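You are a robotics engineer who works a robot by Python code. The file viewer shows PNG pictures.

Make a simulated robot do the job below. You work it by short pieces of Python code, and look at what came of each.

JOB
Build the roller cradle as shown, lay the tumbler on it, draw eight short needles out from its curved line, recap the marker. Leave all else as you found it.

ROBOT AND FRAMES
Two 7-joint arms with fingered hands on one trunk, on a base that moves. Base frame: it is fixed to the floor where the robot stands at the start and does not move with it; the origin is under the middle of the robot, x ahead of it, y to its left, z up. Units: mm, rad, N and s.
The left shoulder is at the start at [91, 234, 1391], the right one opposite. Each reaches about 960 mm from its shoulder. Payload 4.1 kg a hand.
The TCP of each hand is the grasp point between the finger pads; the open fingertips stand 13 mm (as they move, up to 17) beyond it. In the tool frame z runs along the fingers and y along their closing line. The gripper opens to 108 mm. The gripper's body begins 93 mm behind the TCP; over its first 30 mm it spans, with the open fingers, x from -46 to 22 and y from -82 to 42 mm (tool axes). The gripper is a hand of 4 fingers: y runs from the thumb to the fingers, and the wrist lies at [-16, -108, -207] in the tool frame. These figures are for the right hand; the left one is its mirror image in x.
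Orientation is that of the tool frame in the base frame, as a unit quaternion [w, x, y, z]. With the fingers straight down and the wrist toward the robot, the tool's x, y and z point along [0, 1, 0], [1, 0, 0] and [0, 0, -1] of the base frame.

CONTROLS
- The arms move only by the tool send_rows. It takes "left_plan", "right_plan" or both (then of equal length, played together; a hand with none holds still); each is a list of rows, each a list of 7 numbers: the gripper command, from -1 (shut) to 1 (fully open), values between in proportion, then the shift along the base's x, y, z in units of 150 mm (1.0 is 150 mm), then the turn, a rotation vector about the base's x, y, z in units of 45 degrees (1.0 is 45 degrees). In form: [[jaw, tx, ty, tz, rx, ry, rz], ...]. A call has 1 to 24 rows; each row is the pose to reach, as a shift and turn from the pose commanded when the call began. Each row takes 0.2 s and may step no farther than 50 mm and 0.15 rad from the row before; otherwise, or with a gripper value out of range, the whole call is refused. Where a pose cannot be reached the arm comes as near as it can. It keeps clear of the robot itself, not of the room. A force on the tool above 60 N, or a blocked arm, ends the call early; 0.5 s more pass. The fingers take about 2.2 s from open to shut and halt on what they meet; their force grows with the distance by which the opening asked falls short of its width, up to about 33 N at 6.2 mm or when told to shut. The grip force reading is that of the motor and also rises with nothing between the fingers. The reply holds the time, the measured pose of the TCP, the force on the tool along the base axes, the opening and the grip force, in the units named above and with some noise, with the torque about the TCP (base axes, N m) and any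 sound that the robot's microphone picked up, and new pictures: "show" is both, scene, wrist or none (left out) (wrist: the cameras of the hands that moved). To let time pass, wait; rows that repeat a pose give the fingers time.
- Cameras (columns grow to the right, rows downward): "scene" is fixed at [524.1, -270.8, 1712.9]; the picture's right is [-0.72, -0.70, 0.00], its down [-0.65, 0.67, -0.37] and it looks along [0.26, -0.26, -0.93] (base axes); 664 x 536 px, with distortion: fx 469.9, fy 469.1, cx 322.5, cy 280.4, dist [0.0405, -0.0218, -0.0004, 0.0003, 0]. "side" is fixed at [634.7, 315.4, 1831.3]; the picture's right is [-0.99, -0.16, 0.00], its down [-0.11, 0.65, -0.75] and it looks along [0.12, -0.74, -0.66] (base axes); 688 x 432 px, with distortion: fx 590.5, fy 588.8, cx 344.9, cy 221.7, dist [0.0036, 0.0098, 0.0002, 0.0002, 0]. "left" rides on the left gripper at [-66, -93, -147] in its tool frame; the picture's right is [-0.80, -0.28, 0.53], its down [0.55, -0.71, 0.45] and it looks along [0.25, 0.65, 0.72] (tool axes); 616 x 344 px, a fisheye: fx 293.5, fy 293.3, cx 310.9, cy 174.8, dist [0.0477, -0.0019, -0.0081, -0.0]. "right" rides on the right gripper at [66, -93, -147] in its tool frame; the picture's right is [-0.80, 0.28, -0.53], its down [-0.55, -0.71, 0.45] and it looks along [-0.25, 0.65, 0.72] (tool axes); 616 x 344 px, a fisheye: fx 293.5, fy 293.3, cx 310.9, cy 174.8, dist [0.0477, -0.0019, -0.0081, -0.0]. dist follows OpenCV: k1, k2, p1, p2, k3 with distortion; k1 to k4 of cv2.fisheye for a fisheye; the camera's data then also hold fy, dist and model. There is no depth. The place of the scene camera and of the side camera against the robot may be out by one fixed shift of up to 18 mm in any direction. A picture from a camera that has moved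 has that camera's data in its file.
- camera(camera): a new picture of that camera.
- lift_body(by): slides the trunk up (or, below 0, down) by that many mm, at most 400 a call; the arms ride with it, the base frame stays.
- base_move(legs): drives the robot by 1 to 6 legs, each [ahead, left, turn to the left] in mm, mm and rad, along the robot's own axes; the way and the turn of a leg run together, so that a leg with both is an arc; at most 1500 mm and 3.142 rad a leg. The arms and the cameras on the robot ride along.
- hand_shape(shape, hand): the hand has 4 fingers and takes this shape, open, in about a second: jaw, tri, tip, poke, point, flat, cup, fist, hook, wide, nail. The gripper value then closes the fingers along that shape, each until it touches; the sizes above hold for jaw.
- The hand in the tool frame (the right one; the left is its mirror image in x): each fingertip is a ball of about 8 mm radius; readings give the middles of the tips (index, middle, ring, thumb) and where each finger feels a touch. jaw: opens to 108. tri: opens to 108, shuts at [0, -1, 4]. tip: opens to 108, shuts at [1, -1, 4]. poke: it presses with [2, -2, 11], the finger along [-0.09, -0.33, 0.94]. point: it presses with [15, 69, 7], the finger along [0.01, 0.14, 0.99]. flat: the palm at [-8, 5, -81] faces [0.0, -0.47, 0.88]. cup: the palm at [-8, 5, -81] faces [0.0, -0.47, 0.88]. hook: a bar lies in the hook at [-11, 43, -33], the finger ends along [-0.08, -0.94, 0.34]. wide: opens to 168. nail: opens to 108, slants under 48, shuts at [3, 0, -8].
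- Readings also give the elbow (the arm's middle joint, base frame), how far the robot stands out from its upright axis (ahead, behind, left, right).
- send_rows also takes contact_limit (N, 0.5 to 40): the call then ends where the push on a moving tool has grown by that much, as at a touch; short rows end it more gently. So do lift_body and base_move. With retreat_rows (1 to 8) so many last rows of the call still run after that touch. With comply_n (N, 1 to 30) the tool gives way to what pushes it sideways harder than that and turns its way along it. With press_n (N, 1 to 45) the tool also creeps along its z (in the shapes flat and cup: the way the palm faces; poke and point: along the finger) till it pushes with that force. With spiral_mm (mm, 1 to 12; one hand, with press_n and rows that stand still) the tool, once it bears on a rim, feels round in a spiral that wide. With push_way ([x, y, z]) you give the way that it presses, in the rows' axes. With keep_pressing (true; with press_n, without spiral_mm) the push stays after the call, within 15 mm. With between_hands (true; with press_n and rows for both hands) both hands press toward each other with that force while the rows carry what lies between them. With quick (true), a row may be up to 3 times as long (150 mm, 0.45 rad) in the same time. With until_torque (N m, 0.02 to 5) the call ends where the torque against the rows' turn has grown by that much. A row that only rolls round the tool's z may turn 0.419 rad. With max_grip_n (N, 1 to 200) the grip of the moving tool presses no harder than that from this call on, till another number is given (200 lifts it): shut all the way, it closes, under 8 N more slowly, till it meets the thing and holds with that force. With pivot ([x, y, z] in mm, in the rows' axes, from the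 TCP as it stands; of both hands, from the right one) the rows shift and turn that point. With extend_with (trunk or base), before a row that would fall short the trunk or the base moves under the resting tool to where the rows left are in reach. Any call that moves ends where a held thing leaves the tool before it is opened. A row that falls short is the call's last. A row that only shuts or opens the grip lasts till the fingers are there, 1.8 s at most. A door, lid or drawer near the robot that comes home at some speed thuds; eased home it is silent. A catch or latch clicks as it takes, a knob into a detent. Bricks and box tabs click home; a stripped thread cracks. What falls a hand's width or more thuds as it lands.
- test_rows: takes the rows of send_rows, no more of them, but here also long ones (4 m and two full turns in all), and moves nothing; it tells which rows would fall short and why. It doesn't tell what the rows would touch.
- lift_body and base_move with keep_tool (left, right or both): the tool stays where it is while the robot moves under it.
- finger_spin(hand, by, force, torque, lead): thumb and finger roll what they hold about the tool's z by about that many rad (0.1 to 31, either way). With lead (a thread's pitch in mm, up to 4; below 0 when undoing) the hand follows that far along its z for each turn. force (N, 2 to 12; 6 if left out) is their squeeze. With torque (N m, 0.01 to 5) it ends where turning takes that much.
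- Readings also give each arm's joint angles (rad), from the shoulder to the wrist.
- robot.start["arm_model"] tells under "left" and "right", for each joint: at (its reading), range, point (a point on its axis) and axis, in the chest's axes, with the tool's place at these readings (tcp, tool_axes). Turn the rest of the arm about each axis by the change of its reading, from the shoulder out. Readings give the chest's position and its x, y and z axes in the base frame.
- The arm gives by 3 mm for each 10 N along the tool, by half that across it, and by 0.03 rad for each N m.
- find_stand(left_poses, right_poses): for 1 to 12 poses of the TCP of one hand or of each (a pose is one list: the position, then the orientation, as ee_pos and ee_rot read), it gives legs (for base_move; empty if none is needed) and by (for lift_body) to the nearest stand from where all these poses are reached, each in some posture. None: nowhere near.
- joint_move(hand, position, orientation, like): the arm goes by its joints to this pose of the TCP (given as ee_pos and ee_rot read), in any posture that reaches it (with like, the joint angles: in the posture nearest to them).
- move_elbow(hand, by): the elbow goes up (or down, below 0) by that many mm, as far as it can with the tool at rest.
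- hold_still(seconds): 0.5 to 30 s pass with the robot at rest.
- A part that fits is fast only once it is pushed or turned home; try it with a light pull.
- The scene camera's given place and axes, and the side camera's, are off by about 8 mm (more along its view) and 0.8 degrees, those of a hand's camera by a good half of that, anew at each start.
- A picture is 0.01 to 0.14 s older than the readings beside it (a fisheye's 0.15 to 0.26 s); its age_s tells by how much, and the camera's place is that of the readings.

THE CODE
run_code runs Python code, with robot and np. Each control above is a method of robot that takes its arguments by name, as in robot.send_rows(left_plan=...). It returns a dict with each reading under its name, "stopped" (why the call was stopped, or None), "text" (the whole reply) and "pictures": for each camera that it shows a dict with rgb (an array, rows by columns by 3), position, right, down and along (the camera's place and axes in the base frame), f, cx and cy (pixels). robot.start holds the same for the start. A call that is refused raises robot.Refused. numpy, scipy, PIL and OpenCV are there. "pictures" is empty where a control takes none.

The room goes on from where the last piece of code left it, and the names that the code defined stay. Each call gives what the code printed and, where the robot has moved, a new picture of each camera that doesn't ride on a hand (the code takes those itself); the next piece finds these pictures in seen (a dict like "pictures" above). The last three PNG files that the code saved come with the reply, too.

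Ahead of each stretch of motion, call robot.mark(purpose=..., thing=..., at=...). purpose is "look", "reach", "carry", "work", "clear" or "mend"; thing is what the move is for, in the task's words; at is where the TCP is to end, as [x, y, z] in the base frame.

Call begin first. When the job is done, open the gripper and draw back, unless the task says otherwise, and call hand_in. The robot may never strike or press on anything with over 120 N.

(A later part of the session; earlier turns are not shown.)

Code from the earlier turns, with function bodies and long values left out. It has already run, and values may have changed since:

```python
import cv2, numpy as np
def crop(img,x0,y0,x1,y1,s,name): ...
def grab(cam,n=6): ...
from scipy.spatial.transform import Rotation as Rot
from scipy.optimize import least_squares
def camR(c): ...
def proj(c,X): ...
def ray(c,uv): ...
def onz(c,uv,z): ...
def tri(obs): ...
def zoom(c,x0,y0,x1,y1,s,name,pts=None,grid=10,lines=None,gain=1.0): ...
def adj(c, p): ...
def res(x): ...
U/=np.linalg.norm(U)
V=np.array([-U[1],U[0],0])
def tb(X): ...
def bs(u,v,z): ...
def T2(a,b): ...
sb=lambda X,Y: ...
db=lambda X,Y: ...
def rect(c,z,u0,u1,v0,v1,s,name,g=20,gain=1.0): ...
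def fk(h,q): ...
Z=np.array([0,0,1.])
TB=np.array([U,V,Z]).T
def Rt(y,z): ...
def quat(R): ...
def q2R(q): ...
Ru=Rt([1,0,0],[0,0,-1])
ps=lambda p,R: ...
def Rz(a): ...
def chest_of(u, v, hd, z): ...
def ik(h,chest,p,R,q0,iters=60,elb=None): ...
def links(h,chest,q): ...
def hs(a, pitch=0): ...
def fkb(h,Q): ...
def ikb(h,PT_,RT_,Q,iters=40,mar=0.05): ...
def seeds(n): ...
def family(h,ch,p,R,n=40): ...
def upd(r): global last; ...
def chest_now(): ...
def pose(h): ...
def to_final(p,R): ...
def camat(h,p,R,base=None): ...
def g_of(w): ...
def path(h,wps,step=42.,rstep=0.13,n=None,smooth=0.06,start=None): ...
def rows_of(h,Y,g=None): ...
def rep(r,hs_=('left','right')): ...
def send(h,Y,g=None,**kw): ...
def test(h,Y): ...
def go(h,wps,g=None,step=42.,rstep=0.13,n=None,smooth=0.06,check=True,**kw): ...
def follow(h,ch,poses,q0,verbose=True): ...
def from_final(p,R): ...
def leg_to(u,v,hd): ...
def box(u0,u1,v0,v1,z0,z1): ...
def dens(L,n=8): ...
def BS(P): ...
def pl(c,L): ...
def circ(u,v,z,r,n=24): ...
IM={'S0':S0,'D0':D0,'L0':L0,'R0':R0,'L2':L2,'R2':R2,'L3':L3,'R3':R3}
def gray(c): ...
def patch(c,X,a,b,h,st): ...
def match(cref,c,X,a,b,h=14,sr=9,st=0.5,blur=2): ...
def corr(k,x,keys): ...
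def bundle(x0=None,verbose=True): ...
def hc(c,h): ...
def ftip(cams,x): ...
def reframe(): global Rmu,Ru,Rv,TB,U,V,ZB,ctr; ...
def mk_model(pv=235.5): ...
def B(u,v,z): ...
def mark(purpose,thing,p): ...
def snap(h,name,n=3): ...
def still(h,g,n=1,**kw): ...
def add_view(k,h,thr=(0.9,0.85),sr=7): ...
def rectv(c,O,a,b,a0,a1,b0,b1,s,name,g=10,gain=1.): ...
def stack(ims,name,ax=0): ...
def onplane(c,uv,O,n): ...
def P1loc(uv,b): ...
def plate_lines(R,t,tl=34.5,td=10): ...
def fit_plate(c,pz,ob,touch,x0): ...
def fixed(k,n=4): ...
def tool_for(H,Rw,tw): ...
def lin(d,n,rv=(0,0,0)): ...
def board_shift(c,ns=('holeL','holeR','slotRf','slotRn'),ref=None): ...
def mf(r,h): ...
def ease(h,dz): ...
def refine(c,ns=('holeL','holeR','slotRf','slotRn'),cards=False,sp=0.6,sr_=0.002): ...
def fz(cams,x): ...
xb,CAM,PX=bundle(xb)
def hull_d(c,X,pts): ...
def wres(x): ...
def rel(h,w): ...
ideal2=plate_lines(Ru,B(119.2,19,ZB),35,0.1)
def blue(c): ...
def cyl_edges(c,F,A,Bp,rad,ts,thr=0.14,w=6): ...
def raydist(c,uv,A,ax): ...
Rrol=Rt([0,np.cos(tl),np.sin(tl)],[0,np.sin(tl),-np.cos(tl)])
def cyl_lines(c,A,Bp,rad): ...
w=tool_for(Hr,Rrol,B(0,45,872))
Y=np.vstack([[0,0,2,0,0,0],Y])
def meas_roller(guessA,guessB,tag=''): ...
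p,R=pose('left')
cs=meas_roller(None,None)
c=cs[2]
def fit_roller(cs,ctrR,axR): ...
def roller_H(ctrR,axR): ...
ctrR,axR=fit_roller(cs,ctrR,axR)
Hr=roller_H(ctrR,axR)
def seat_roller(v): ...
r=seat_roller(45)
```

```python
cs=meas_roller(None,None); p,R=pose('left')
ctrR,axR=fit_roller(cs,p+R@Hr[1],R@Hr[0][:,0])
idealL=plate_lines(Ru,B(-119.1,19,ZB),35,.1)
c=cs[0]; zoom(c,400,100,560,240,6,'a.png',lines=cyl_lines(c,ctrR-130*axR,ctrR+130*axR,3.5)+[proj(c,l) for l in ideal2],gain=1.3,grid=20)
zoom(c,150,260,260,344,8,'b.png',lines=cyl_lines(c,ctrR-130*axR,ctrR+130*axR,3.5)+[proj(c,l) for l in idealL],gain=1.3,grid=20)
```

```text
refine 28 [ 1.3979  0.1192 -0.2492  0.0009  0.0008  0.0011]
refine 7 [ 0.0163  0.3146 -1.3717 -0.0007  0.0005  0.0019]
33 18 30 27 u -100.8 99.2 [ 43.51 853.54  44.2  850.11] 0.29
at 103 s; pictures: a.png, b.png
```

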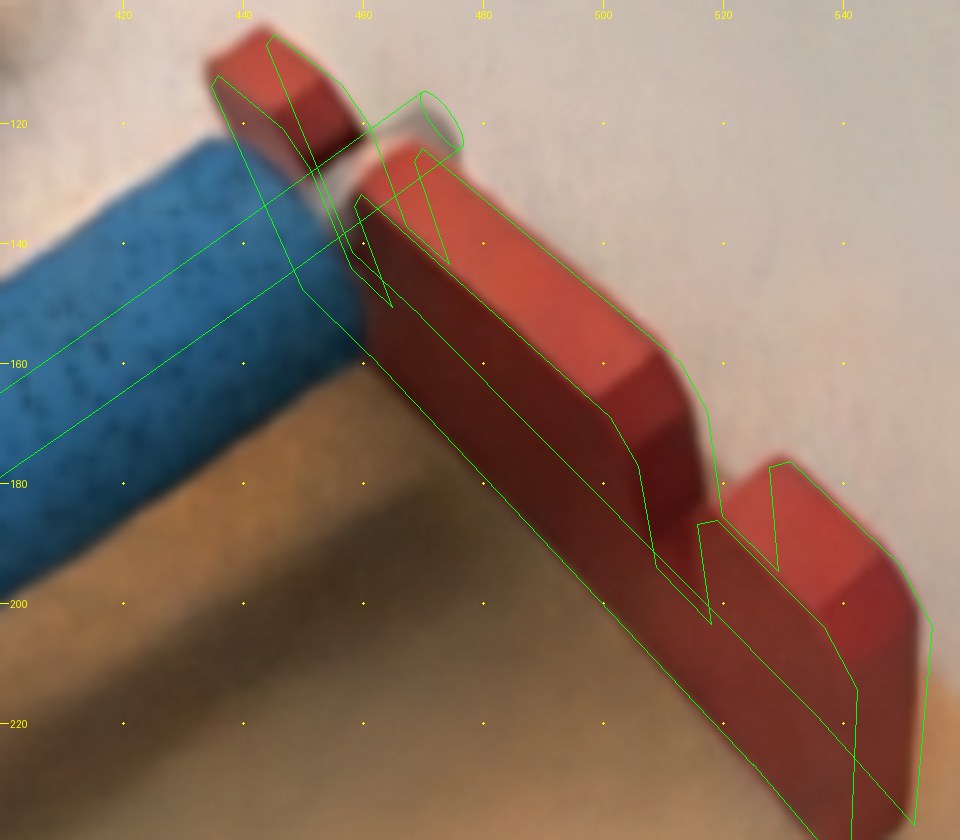

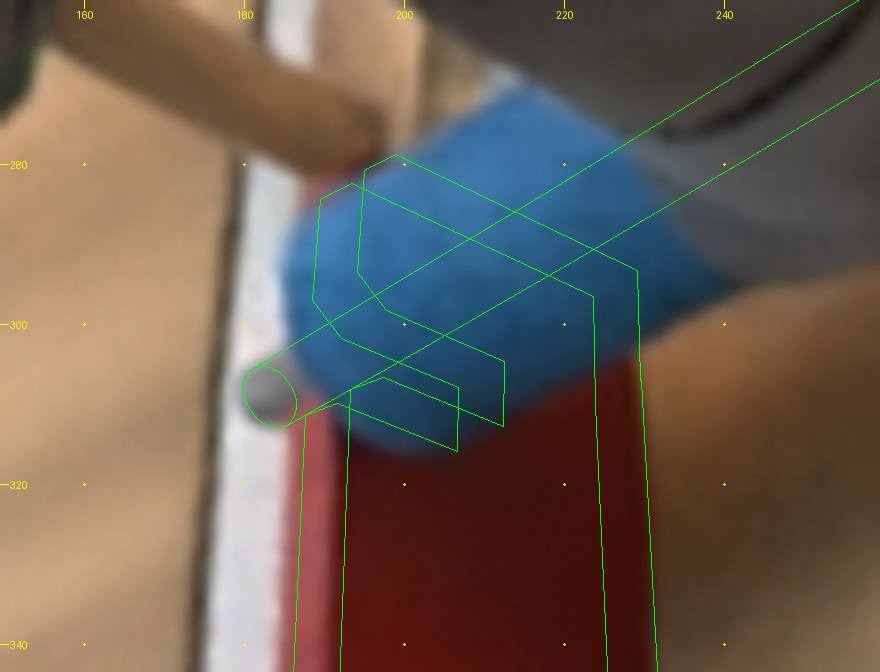

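```python
a=np.r_[TB@[0.5,1.6,0],0,0,-0.004]
Y=np.array([a]+[a+[0,0,-z,0,0,0] for z in (1.5,3.5,5.5,7.5,9,10.5,12,13)])
r=send('left',Y,contact_limit=3); p,R=pose('left'); print('roller',tb(p+R@Hr[1]).round(1))
cs=meas_roller(None,None); ctrR,axR=fit_roller(cs,p+R@Hr[1],R@Hr[0][:,0])
```

```text
t 104.5 stopped: stopped in row 5 (left hand): the force on the tool changed by as much as was asked; the commanded pose now lies on the row's line, as far along as the tool got
  left tcp [  2.9  42.3 853. ] y [0.035 0.98  0.197] z [ 0.002  0.197 -0.98 ] F [ 0.6 -1.7 -1.3] M [-0.02 -0.03  0.  ] w 24.7 gf 20.2 el [-346. -115.  966.] q [0.44, 0.12, -1.13, 1.68, -0.41, -1.74, 1.52]
   ['left_touch: [[-7.8, 14.9, 5.0], [9.3, 13.9, 5.1], [27.5, 13.1, 2.0], [0.4, -13.5, 3.0]]', "left joints allow a turn about the tool's z of: [5.934, -0.524]", "stopped in row 5 (left hand): the force on the tool changed by as much as was asked; the commanded pose now lies on the row's line, as far along as the tool got"]
roller [ -1.7  46.2 845.6]
refine 27 [ 0.2096  0.2848  0.3781 -0.0013  0.0009 -0.0001]
refine 7 [-0.0172  0.2204 -1.0117 -0.001   0.0003  0.0022]
33 19 30 30 u -101.7 98.3 [ 45.09 848.81  45.14 847.76] 0.32
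at 105 s; pictures: scene, side
```

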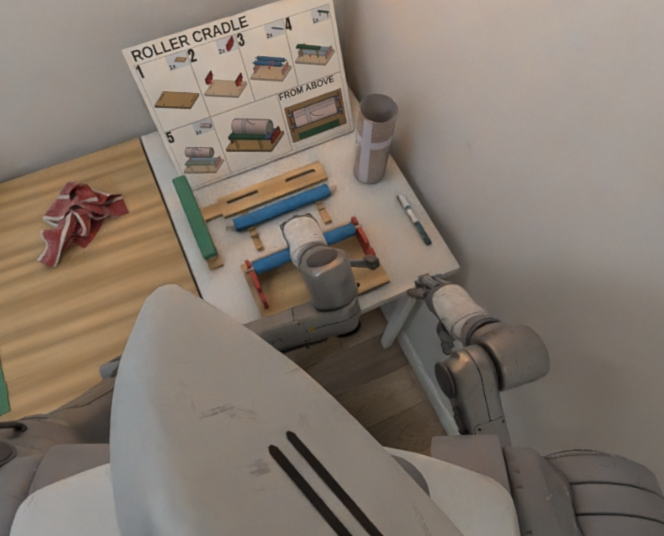

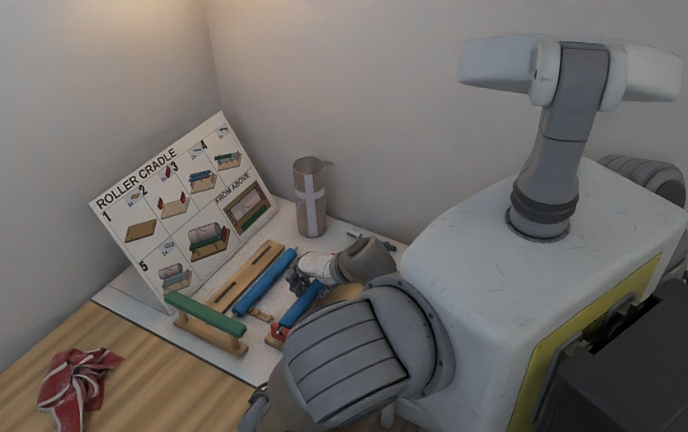

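```python
a=np.r_[TB@[0.7,-0.7,0],0,0,0]
Y=np.array([a+[0,0,-z,0,0,0] for z in (0.5,2.5,4.5,6.5,8,9.5,10.5,11.5)])
r=send('left',Y,contact_limit=4.5); p,R=pose('left'); print('roller',tb(p+R@Hr[1]).round(1))
cs=meas_roller(None,None); ctrR,axR=fit_roller(cs,p+R@Hr[1],R@Hr[0][:,0])
```

```text
t 106.4 stopped: stopped in row 7 (left hand): the force on the tool changed by as much as was asked; the commanded pose now lies on the row's line, as far along as the tool got
  left tcp [  6.1  42.  847. ] y [0.035 0.98  0.197] z [ 0.002  0.197 -0.98 ] F [0.8 0.6 0.8] M [-0.03 -0.01  0.04] w 24.7 gf 20.1 el [-346. -123.  967.] q [0.44, 0.12, -1.13, 1.66, -0.42, -1.73, 1.53]
   ['left_touch: [[-8.1, 14.9, 4.8], [10.0, 13.9, 5.2], [26.9, 12.7, 1.1], [1.4, -13.2, 3.2]]', "left joints allow a turn about the tool's z of: [2.269, -0.524]", "stopped in row 7 (left hand): the force on the tool changed by as much as was asked; the commanded pose now lies on the row's line, as far along as the tool got"]
roller [  1.6  45.9 839.6]
refine 27 [ 0.5836  0.9282 -0.026  -0.002   0.0001 -0.0001]
refine 7 [-0.1936  0.3087 -1.0497 -0.001   0.0005  0.0024]
32 24 31 31 u -98.4 101.6 [ 44.29 841.82  44.63 842.02] 0.29
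at 106 s; pictures: scene, side
```

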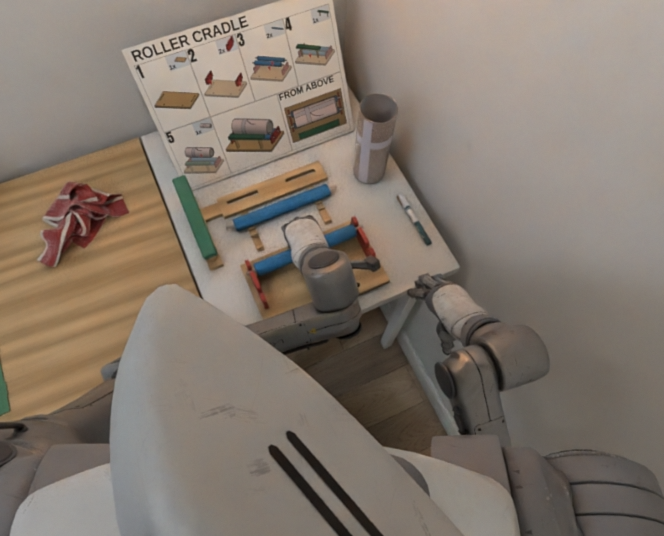

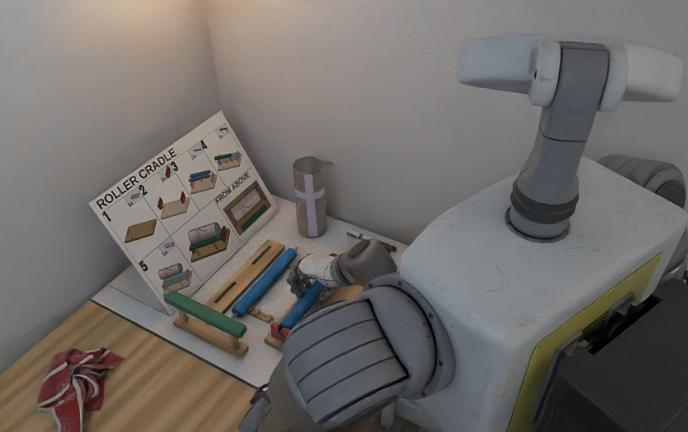

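```python
p,R=pose('left'); mark('clear','first blue roller',p+[0,0,35])
r=send('left',np.zeros((1,6)),g_of(38))
Hr0=(Rot.from_rotvec([0,0,-0.04]).as_matrix(),np.array([5.0,0.5,4.6]))
w=tool_for(Hr0,Rrol,B(-0.5,171.3,817.5)); print(tb(w[0])); mark('reach','second blue roller',w[0])
p,R=pose('left')
Y=path('left',[(p+[0,0,36],R),(w[0]+TB@[0,-20,52],w[1]),(w[0]+[0,0,30],w[1]),(w[0]+[0,0,6],w[1])],n=13,smooth=0.04); print([tb(p+y[:3]).round().tolist() for y in Y])
if test('left',Y): r=send('left',Y)
p,R=pose('left'); tips=np.array(r['left_fingertips'])@R.T+p; print([tb(t).round(1) for t in tips])
cs=meas_roller(None,None); _=fit_roller(cs,B(0,44.5,841),-U)
c=cs[0]; zoom(c,180,60,616,344,3,'a.png',lines=cyl_lines(c,B(-110.5,171.4,817.5),B(109.5,171.4,817.5),14),gain=1.3,grid=20)
c=cs[1]; zoom(c,100,0,350,140,5,'b.png',gain=1.3,grid=20)
```

```text
t 107.7 stopped: None
  left tcp [  5.9  42.  846.8] y [0.034 0.98  0.197] z [ 0.001  0.197 -0.98 ] F [-0.3 -0.4  0.2] M [-0.   -0.02 -0.01] w 37.8 gf 0.1 el [-346. -123.  967.] q [0.44, 0.12, -1.13, 1.66, -0.42, -1.73, 1.53]
   ['left_mean force: [0.25, -0.48, 0.28]', 'right_mean force: [0.36, 0.06, 0.07]', "left joints allow a turn about the tool's z of: [2.269, -0.524]"]
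[  4.47600587 169.65934627 821.85403502]
[[6.0, 42.0, 853.0], [6.0, 42.0, 867.0], [6.0, 46.0, 880.0], [6.0, 61.0, 881.0], [5.0, 78.0, 880.0], [5.0, 96.0, 878.0], [5.0, 113.0, 877.0], [5.0, 131.0, 875.0], [5.0, 147.0, 872.0], [4.0, 160.0, 862.0], [4.0, 169.0, 848.0], [4.0, 170.0, 834.0], [4.0, 170.0, 828.0]]
test: every row is in reach
t 110.6 stopped: None
  left tcp [  3.6 168.3 828.1] y [0.042 0.978 0.206] z [ 0.004  0.206 -0.979] F [-0.4 -0.4 -0.4] M [-0.01  0.01  0.03] w 38.3 gf 0.0 el [-343.  -69.  998.] q [0.56, 0.18, -1.01, 1.42, -0.28, -1.46, 1.51]
   ["left joints allow a turn about the tool's z of: [1.745, -1.047]"]
[array([ 12.8, 194. , 829.5]), array([ -5. , 195.9, 829.5]), array([-23.2, 196.2, 833.6]), array([  0.6, 141.8, 819.7])]
refine 22 [-1.3437 -0.5819 -0.2442  0.0024  0.0003 -0.0023]
refine 7 [-0.0153  0.2609 -1.0898 -0.0004  0.0006  0.0022]
3 25 14 0 u -100.0 100.0 [ 41.71 843.56  45.03 842.37] 0.15
at 111 s; pictures: scene, side, a.png, b.png
```

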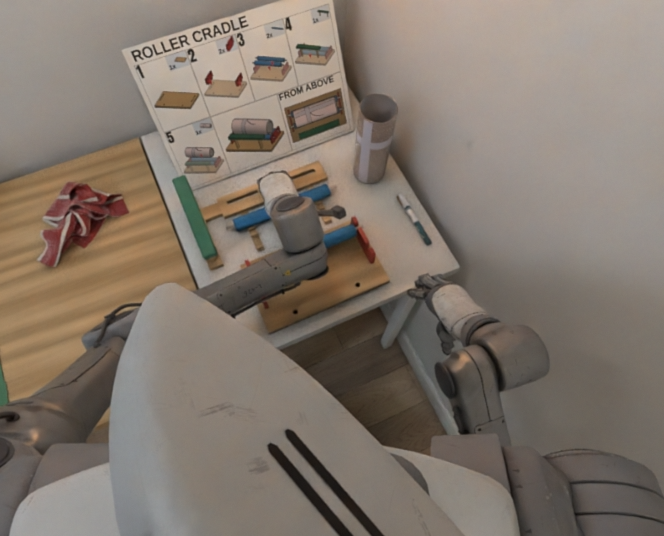

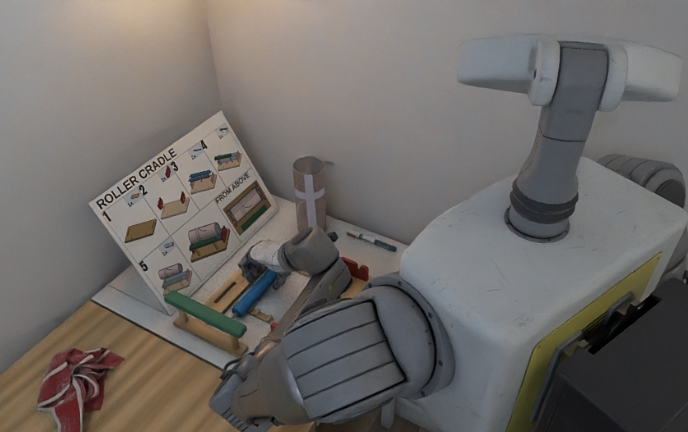

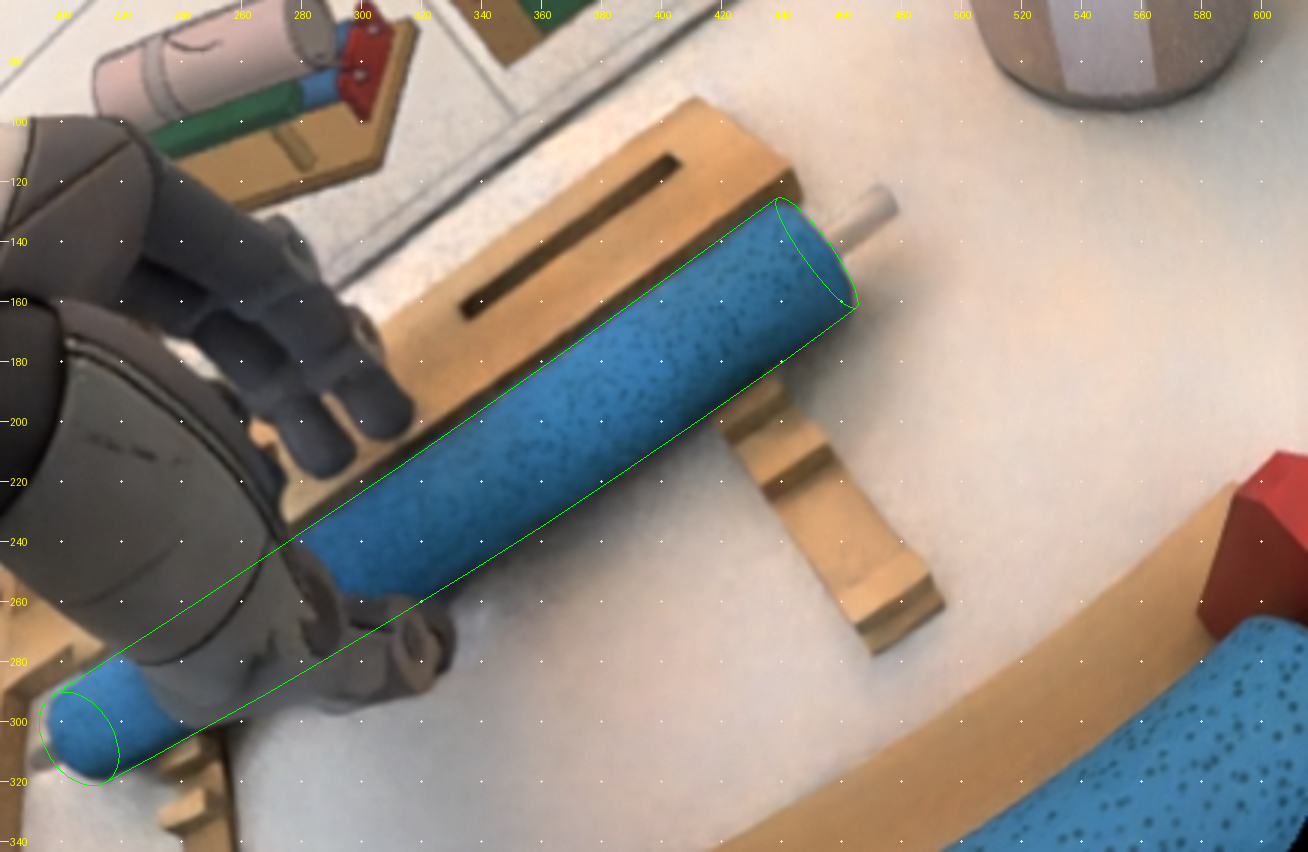

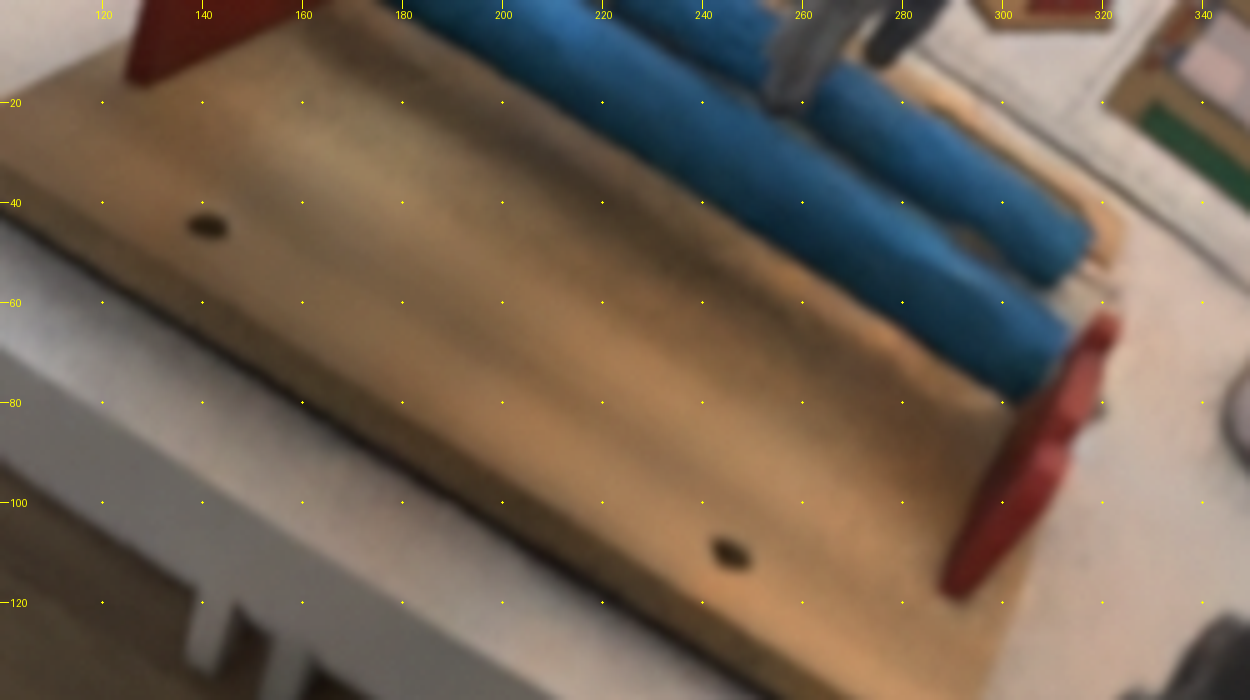

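```python
c14=refine(hc(IM['L14'],'left'),ns=(),cards=True)
c11=CAM['L11']; 
ims=[rectv(c14,B(115.2,0,ZB),-V,Z,-80,40,-8,55,8,None,gain=1.4,g=5),rectv(c11,B(-115.1,0,ZB),-V,Z,-80,40,-8,55,8,None,gain=1.4,g=5)]
stack(ims,'a.png')
zoom(cs[1],295,55,330,100,20,'b.png',pts=proj(cs[1],[B(130,45,z) for z in(835,840,845)]),gain=1.4,grid=5)
```

```text
refine 25 [ 1.1472 -0.4129 -0.4522  0.0024  0.0013 -0.0014]
at 111 s; pictures: a.png, b.png
```

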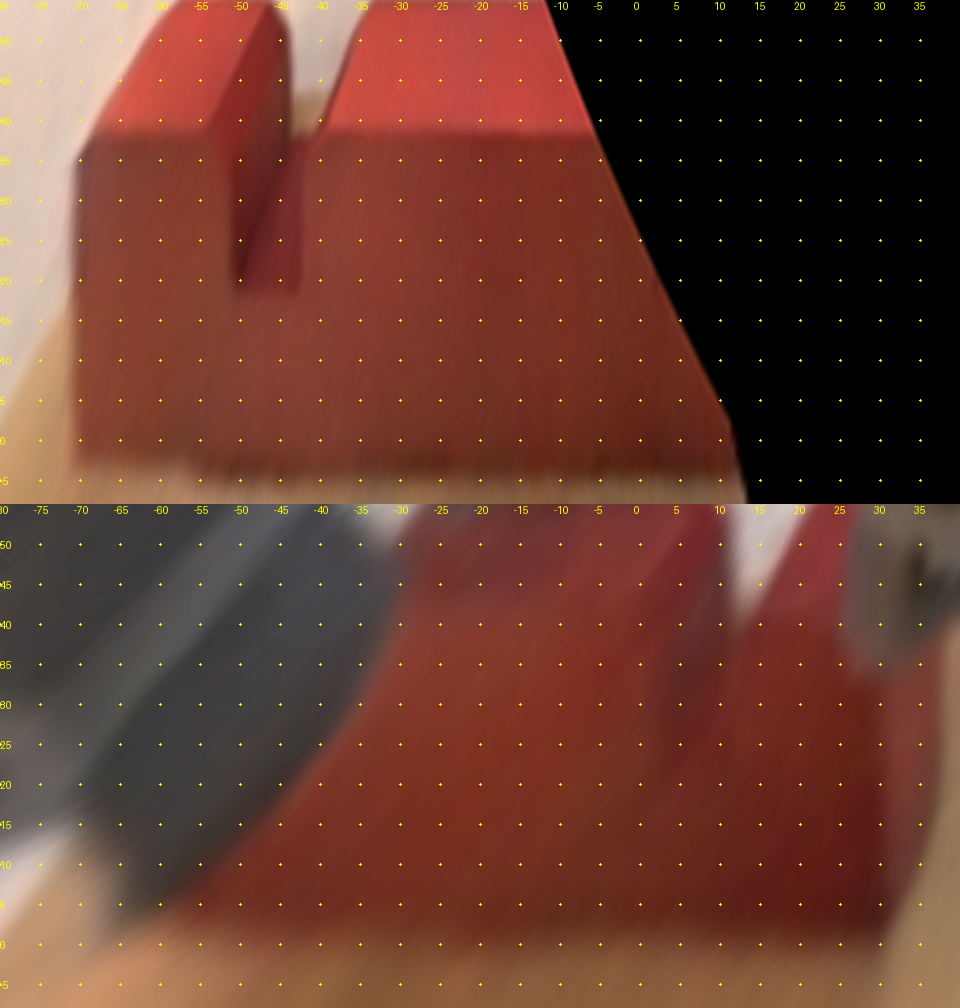

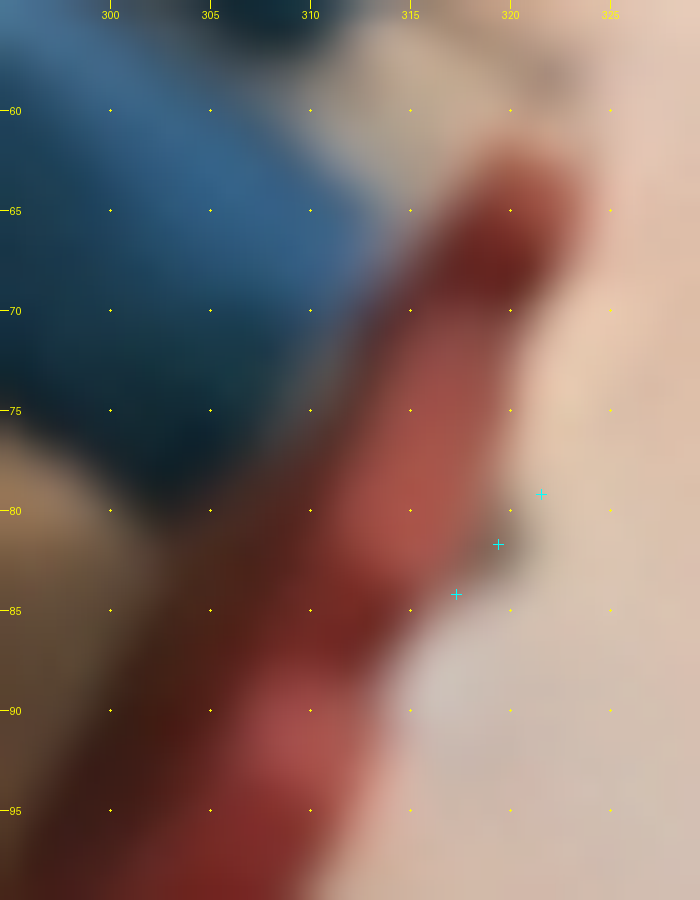

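```python
p,R=pose('left'); d=np.array([4.3,169.0,822.2])-tb(p)
r=send('left',lin(d,3),[g_of(36),g_of(34),g_of(32)])
r=send('left',np.zeros((4,6)),-1.0,max_grip_n=20); print(r['left_fingertips'])
assert r['left_gripper_force']>15 and r['left_width']>20
p,R=pose('left'); Hr=(R.T@Rrol,R.T@(B(-0.5,171.4,817.5)-p)); print(Hr[1])
w=tool_for(Hr,Rrol,B(0,-7,874)); mark('carry','second blue roller',w[0]-[0,0,32])
Y=path('left',[(p+[0,0,62],R),(w[0]+TB@[0,30,14],R),w],n=13,smooth=0.05); Y=np.vstack([[0,0,2,0,0,0],Y]); print([tb(p+y[:3]+R@Hr[1]).round().tolist() for y in Y])
if test('left',Y): r=send('left',Y)
```

```text
t 111.7 stopped: None
  left tcp [  3.9 169.6 820. ] y [0.042 0.978 0.206] z [ 0.004  0.206 -0.979] F [0.5 0.5 0. ] M [0.01 0.   0.01] w 30.1 gf 0.0 el [-343.  -69.  996.] q [0.56, 0.18, -1.02, 1.4, -0.29, -1.44, 1.52]
   ["left joints allow a turn about the tool's z of: [1.745, -1.047]"]
t 113.3 stopped: None
  left tcp [  3.  170.  820.9] y [0.042 0.978 0.206] z [ 0.004  0.206 -0.979] F [-0.3  1.3  0.5] M [ 0.01  0.03 -0.05] w 21.3 gf 20.1 el [-343.  -69.  993.] q [0.56, 0.18, -1.02, 1.4, -0.29, -1.44, 1.51]
   ['left_mean force: [0.88, -0.09, -0.09]', 'left_touch: [[-8.5, 14.1, 3.8], [10.3, 13.3, 3.1], [28.0, 11.2, 2.9], [0.9, -14.1, 2.8]]', 'right_mean force: [0.0, 0.04, 0.07]', "left joints allow a turn about the tool's z of: [1.745, -1.047]"]
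[[-8.8, 18.7, 4.3], [9.3, 19.5, 4.8], [28.4, 16.4, 1.1], [0.7, -20.2, 3.1]]
[3.48923132 0.50963173 3.59955242]
[[-1.0, 171.0, 820.0], [-1.0, 171.0, 825.0], [-0.0, 171.0, 842.0], [-0.0, 171.0, 863.0], [-0.0, 163.0, 878.0], [-0.0, 144.0, 881.0], [-0.0, 122.0, 882.0], [-0.0, 101.0, 884.0], [-0.0, 79.0, 885.0], [-0.0, 58.0, 886.0], [-0.0, 36.0, 887.0], [-0.0, 16.0, 884.0], [-0.0, -0.0, 877.0], [0.0, -7.0, 874.0]]
test: every row is in reach
t 116.6 stopped: None
  left tcp [  5.4  -7.3 875.7] y [0.042 0.978 0.206] z [ 0.004  0.206 -0.979] F [ 0.6  0.9 -1. ] M [ 0.01  0.   -0.01] w 21.3 gf 20.1 el [-337. -143.  960.] q [0.4, 0.07, -1.19, 1.77, -0.48, -1.86, 1.5]
   ['left_touch: [[-9.3, 14.7, 4.0], [9.0, 13.0, 2.8], [28.3, 11.9, 2.4], [1.5, -15.1, 2.5]]', "left joints allow a turn about the tool's z of: [5.934, -0.349]"]
at 117 s; pictures: scene, side
```

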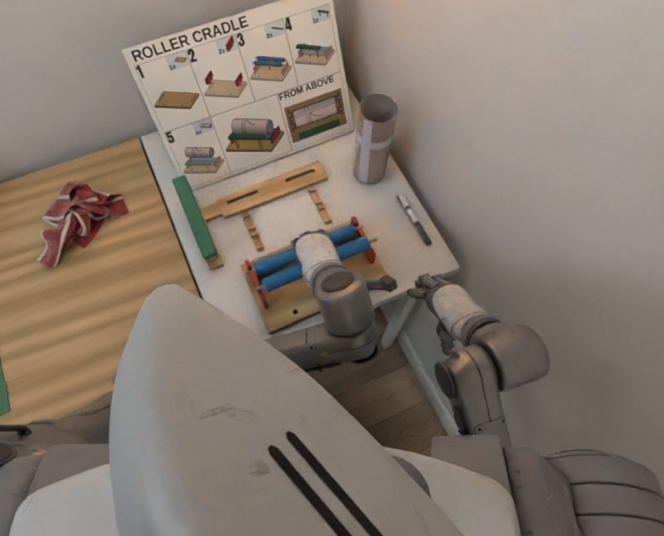

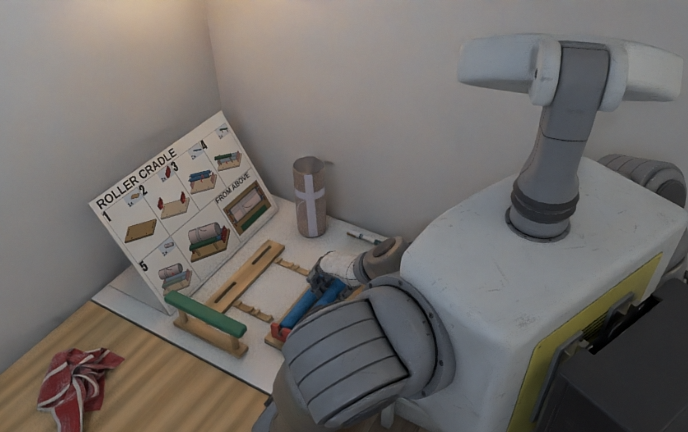

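```python
cs=meas_roller(None,None); p,R=pose('left')
ctrR,axR=fit_roller(cs,p+R@Hr[1],R@Hr[0][:,0])
c=cs[0]; zoom(c,130,60,616,344,3,'a.png',lines=cyl_lines(c,ctrR-110*axR,ctrR+110*axR,14)+cyl_lines(c,ctrR-130*axR,ctrR+130*axR,3.5)+[proj(c,l) for l in ideal2],gain=1.3,grid=20)
c=cs[1]; zoom(c,100,0,350,140,5,'b.png',lines=cyl_lines(c,ctrR-110*axR,ctrR+110*axR,14),gain=1.3,grid=20)
c=cs[2]; zoom(c,225,195,405,325,6,'c.png',lines=cyl_lines(c,ctrR-110*axR,ctrR+110*axR,14),gain=1.3,grid=20)
```

```text
refine 32 [ 0.4992 -0.0151 -0.6779  0.0021  0.0015 -0.0018]
refine 7 [-0.1158  0.5282 -1.3608 -0.0008  0.0011  0.0016]
20 28 27 8 u -98.1 101.9 [ -4.12 868.32  -4.38 872.23] 0.35
at 117 s; pictures: a.png, b.png, c.png
```

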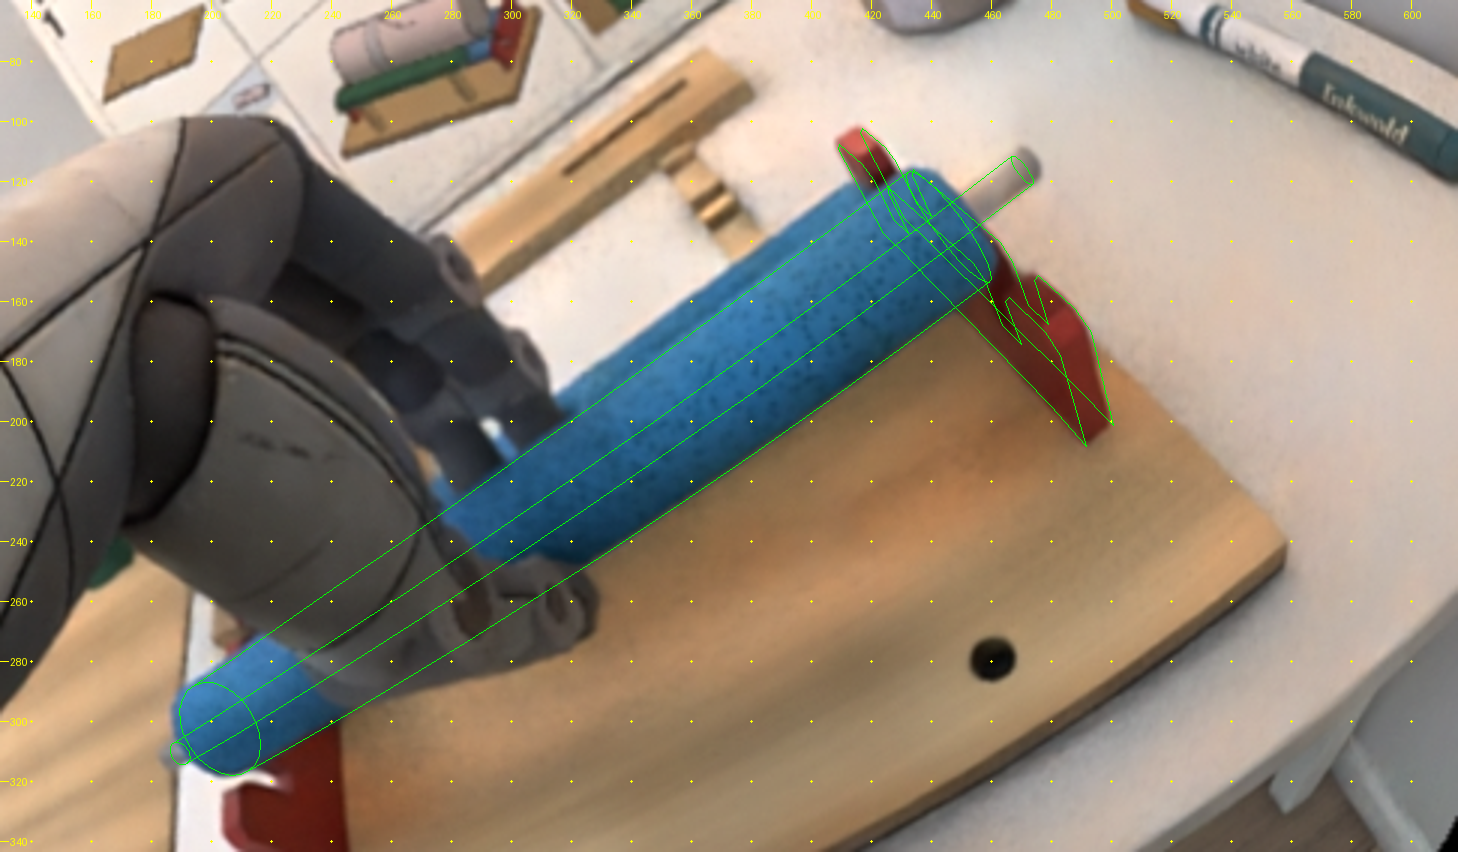

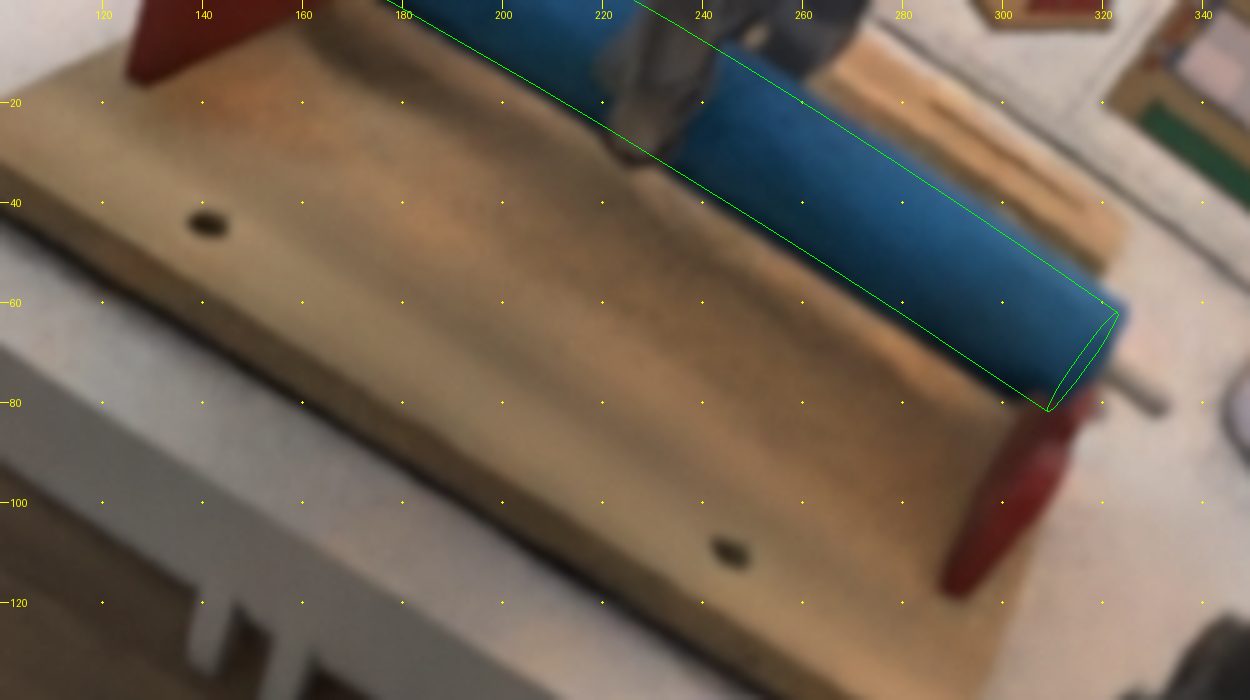

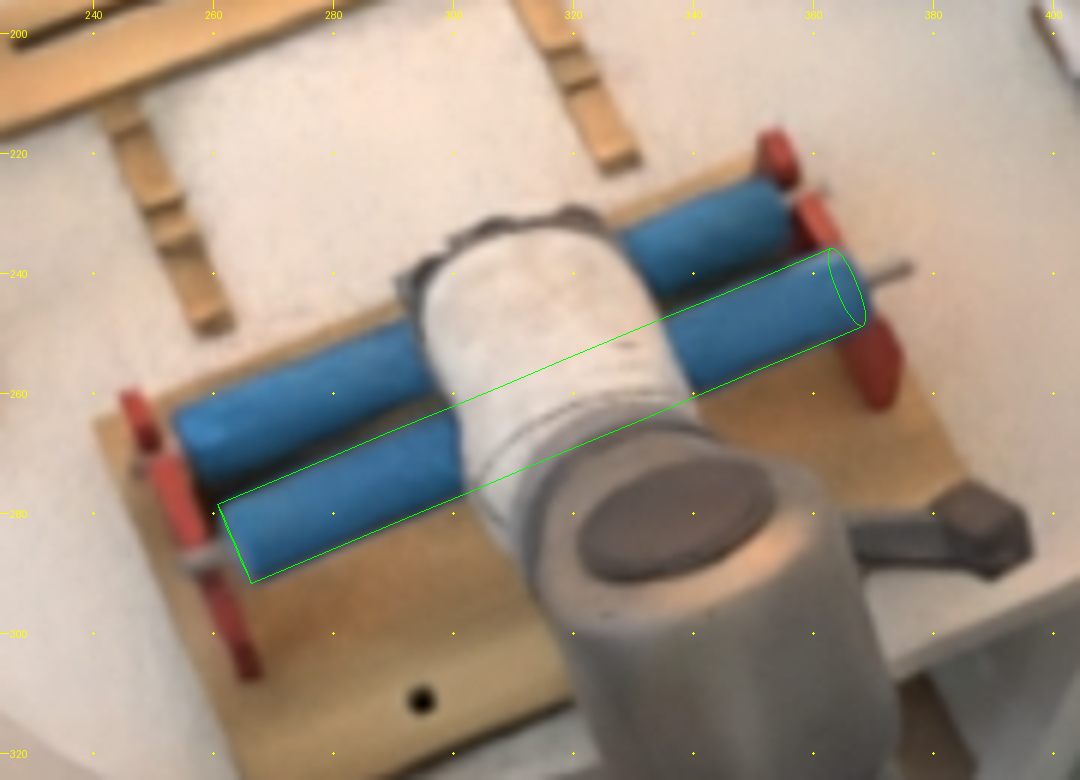

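```python
Xr,e=tri([(cs[0],np.array((472.8,114))),(cs[1],np.array((333,81.5))),(cs[2],np.array((376.6,239.0)))]); print(tb(Xr).round(1),e)
Xl,e=tri([(cs[0],np.array((187.5,311))),(cs[2],np.array((255.3,289.3)))]); print(tb(Xl).round(1),e,np.linalg.norm(Xr-Xl))
print(tb(p+R@Hr[1]+130*R@Hr[0][:,0]).round(1),tb(p+R@Hr[1]-130*R@Hr[0][:,0]).round(1))
zoom(cs[3],265,265,360,345,10,'a.png',pts=proj(cs[3],[Xl]),lines=cyl_lines(cs[3],Xl+(Xr-Xl)*20/260,Xl+(Xr-Xl)*240/260,14),gain=1.5)
```

```text
[133.2  -8.3 877. ] [array([ 1.2, -1.1]), array([-0.3, -0. ]), array([-0.3,  0.1])]
[-125.9   -6.7  871.3] [array([0., 0.]), array([-0., -0.])] 259.1648397709753
[-128.1   -5.9  872.3] [131.9  -5.9 872.3]
at 117 s; pictures: a.png
```

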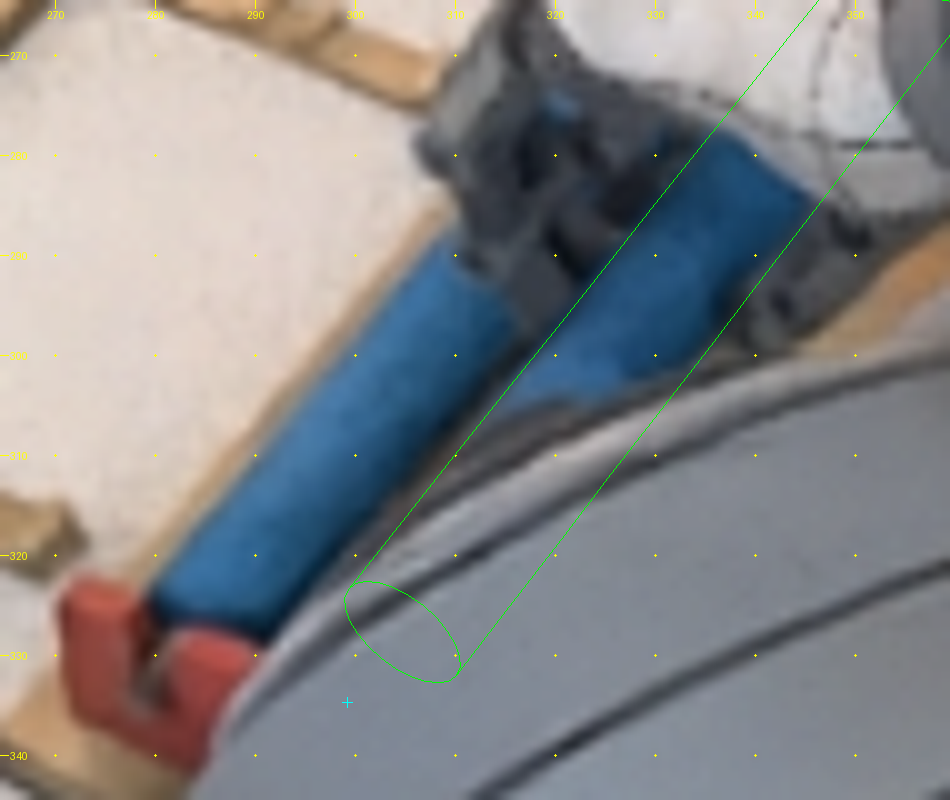

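```python
Hr=roller_H((Xr+Xl)/2,(Xl-Xr)/np.linalg.norm(Xl-Xr))
a=rel('left',tool_for(Hr,Rrol,B(0,-7.1,867))); b=rel('left',tool_for(Hr,Rrol,B(0,-7.1,838)))
Y=np.array([a*0.6,a]+[a+(b-a)*t for t in (0.15,0.3,0.42,0.54,0.64,0.73,0.81,0.88,0.94,1)])
r=send('left',Y,contact_limit=5); p,R=pose('left'); print('roller',tb(p+R@Hr[1]).round(1))
cs=meas_roller(None,None); ctrR,axR=fit_roller(cs,p+R@Hr[1],R@Hr[0][:,0])
c=cs[0]; zoom(c,130,60,616,344,3,'a.png',lines=cyl_lines(c,B(-130,-7,841.5),B(130,-7,841.5),3.7)+cyl_lines(c,B(-110,-7,841.5),B(110,-7,841.5),14),gain=1.3,grid=20)
```

```text
t 119.5 stopped: None
  left tcp [  0.6  -7.5 843.2] y [0.043 0.978 0.205] z [-0.016  0.206 -0.979] F [-0.5  0.5  3.3] M [-0.01 -0.04  0.02] w 21.2 gf 20.9 el [-347. -145.  958.] q [0.38, 0.09, -1.21, 1.7, -0.48, -1.8, 1.54]
   ['left_touch: [[-9.4, 14.0, 4.1], [9.1, 13.5, 3.3], [27.2, 12.1, 1.4], [1.4, -14.4, 2.7]]', "left joints allow a turn about the tool's z of: [5.934, -0.349]"]
roller [ -1.1  -7.7 841.7]
refine 28 [-0.5143  0.9156  0.1592  0.0016  0.0005  0.0007]
refine 7 [ 0.0365  0.3642 -1.6299 -0.0001  0.0007  0.0018]
32 23 31 7 u -101.1 98.9 [ -7.18 841.76  -6.69 840.47] 0.3
at 119 s; pictures: scene, side, a.png
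```

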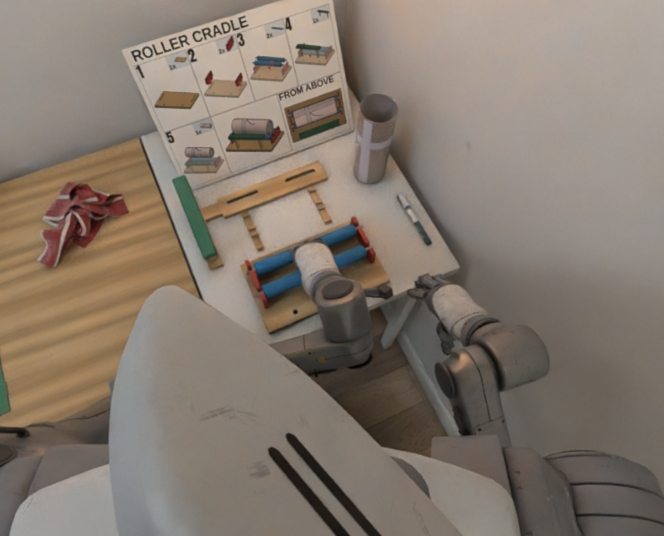

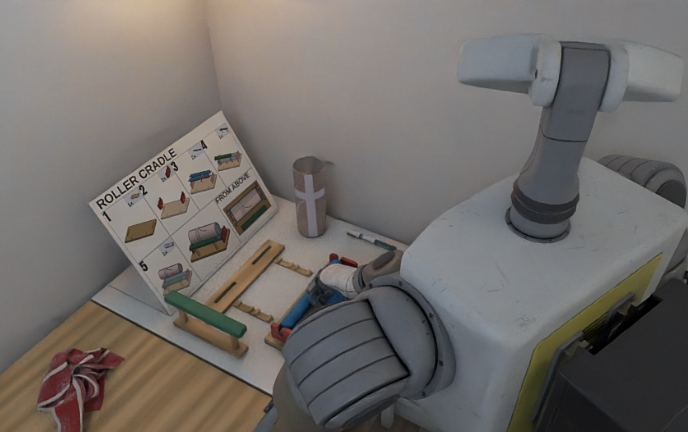

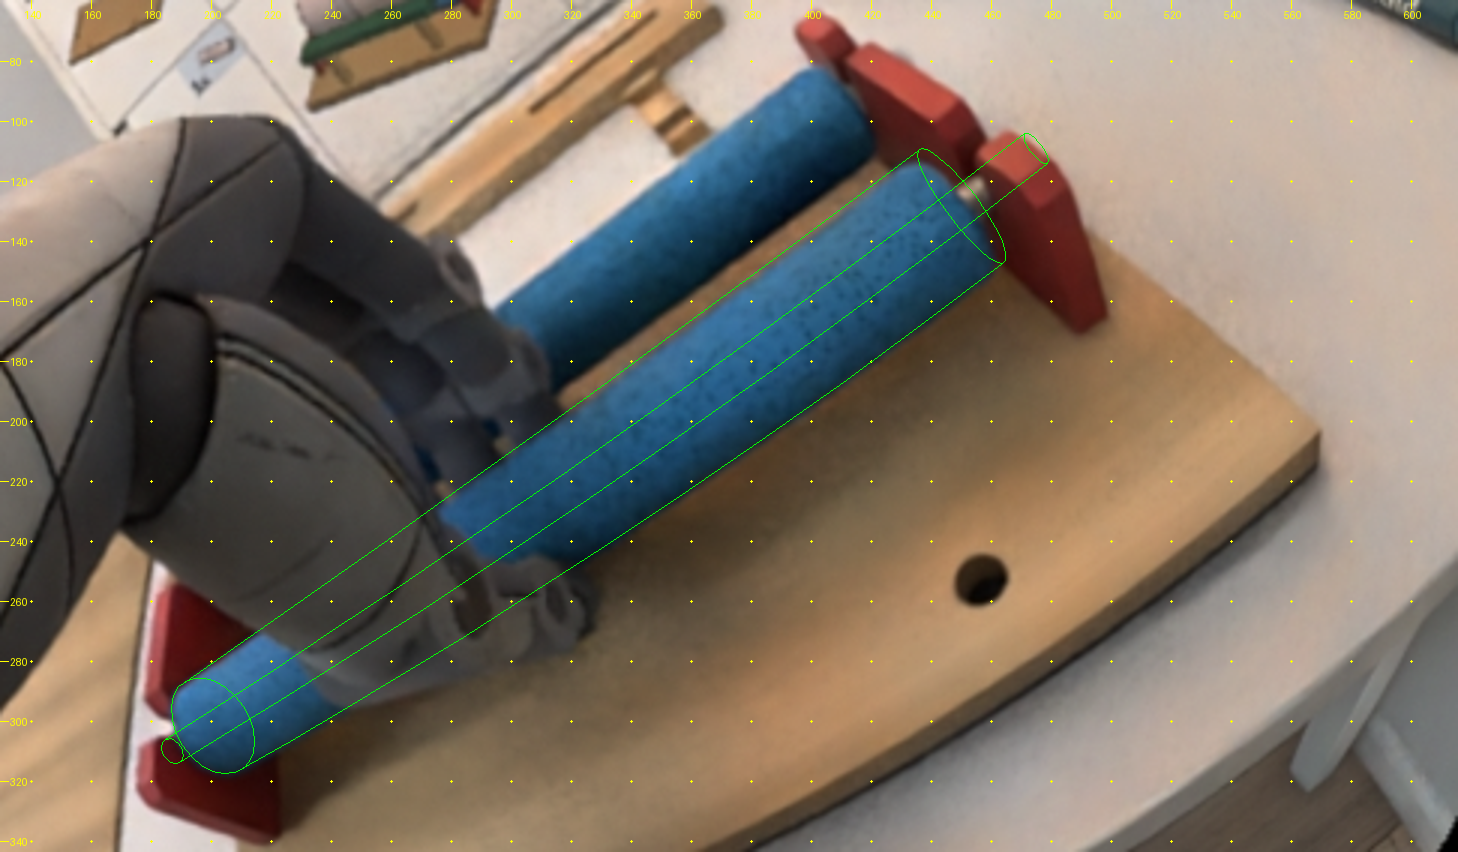

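```python
mark('work','second blue roller',pose('left')[0]-[0,0,1])
r=send('left',lin((0,0,-7),6),contact_limit=10); p,R=pose('left'); print('roller',tb(p+R@Hr[1]).round(1))
```

```text
t 121.3 stopped: stopped in row 6 (left hand): the force on the tool changed by as much as was asked; the commanded pose now lies on the row's line, as far along as the tool got
  left tcp [  0.6  -7.3 843. ] y [0.046 0.978 0.205] z [-0.016  0.205 -0.979] F [-0.1  0.1  2. ] M [-0.   -0.04  0.03] w 21.6 gf 20.1 el [-345. -146.  954.] q [0.38, 0.09, -1.21, 1.7, -0.48, -1.8, 1.54]
   ['left_touch: [[-9.5, 14.7, 3.9], [9.2, 13.1, 3.0], [26.7, 12.0, 0.7], [1.2, -13.6, 1.7]]', "left joints allow a turn about the tool's z of: [5.934, -0.349]", "stopped in row 6 (left hand): the force on the tool changed by as much as was asked; the commanded pose now lies on the row's line, as far along as the tool got"]
roller [ -1.2  -7.5 841.5]
at 121 s; pictures: scene, side
```

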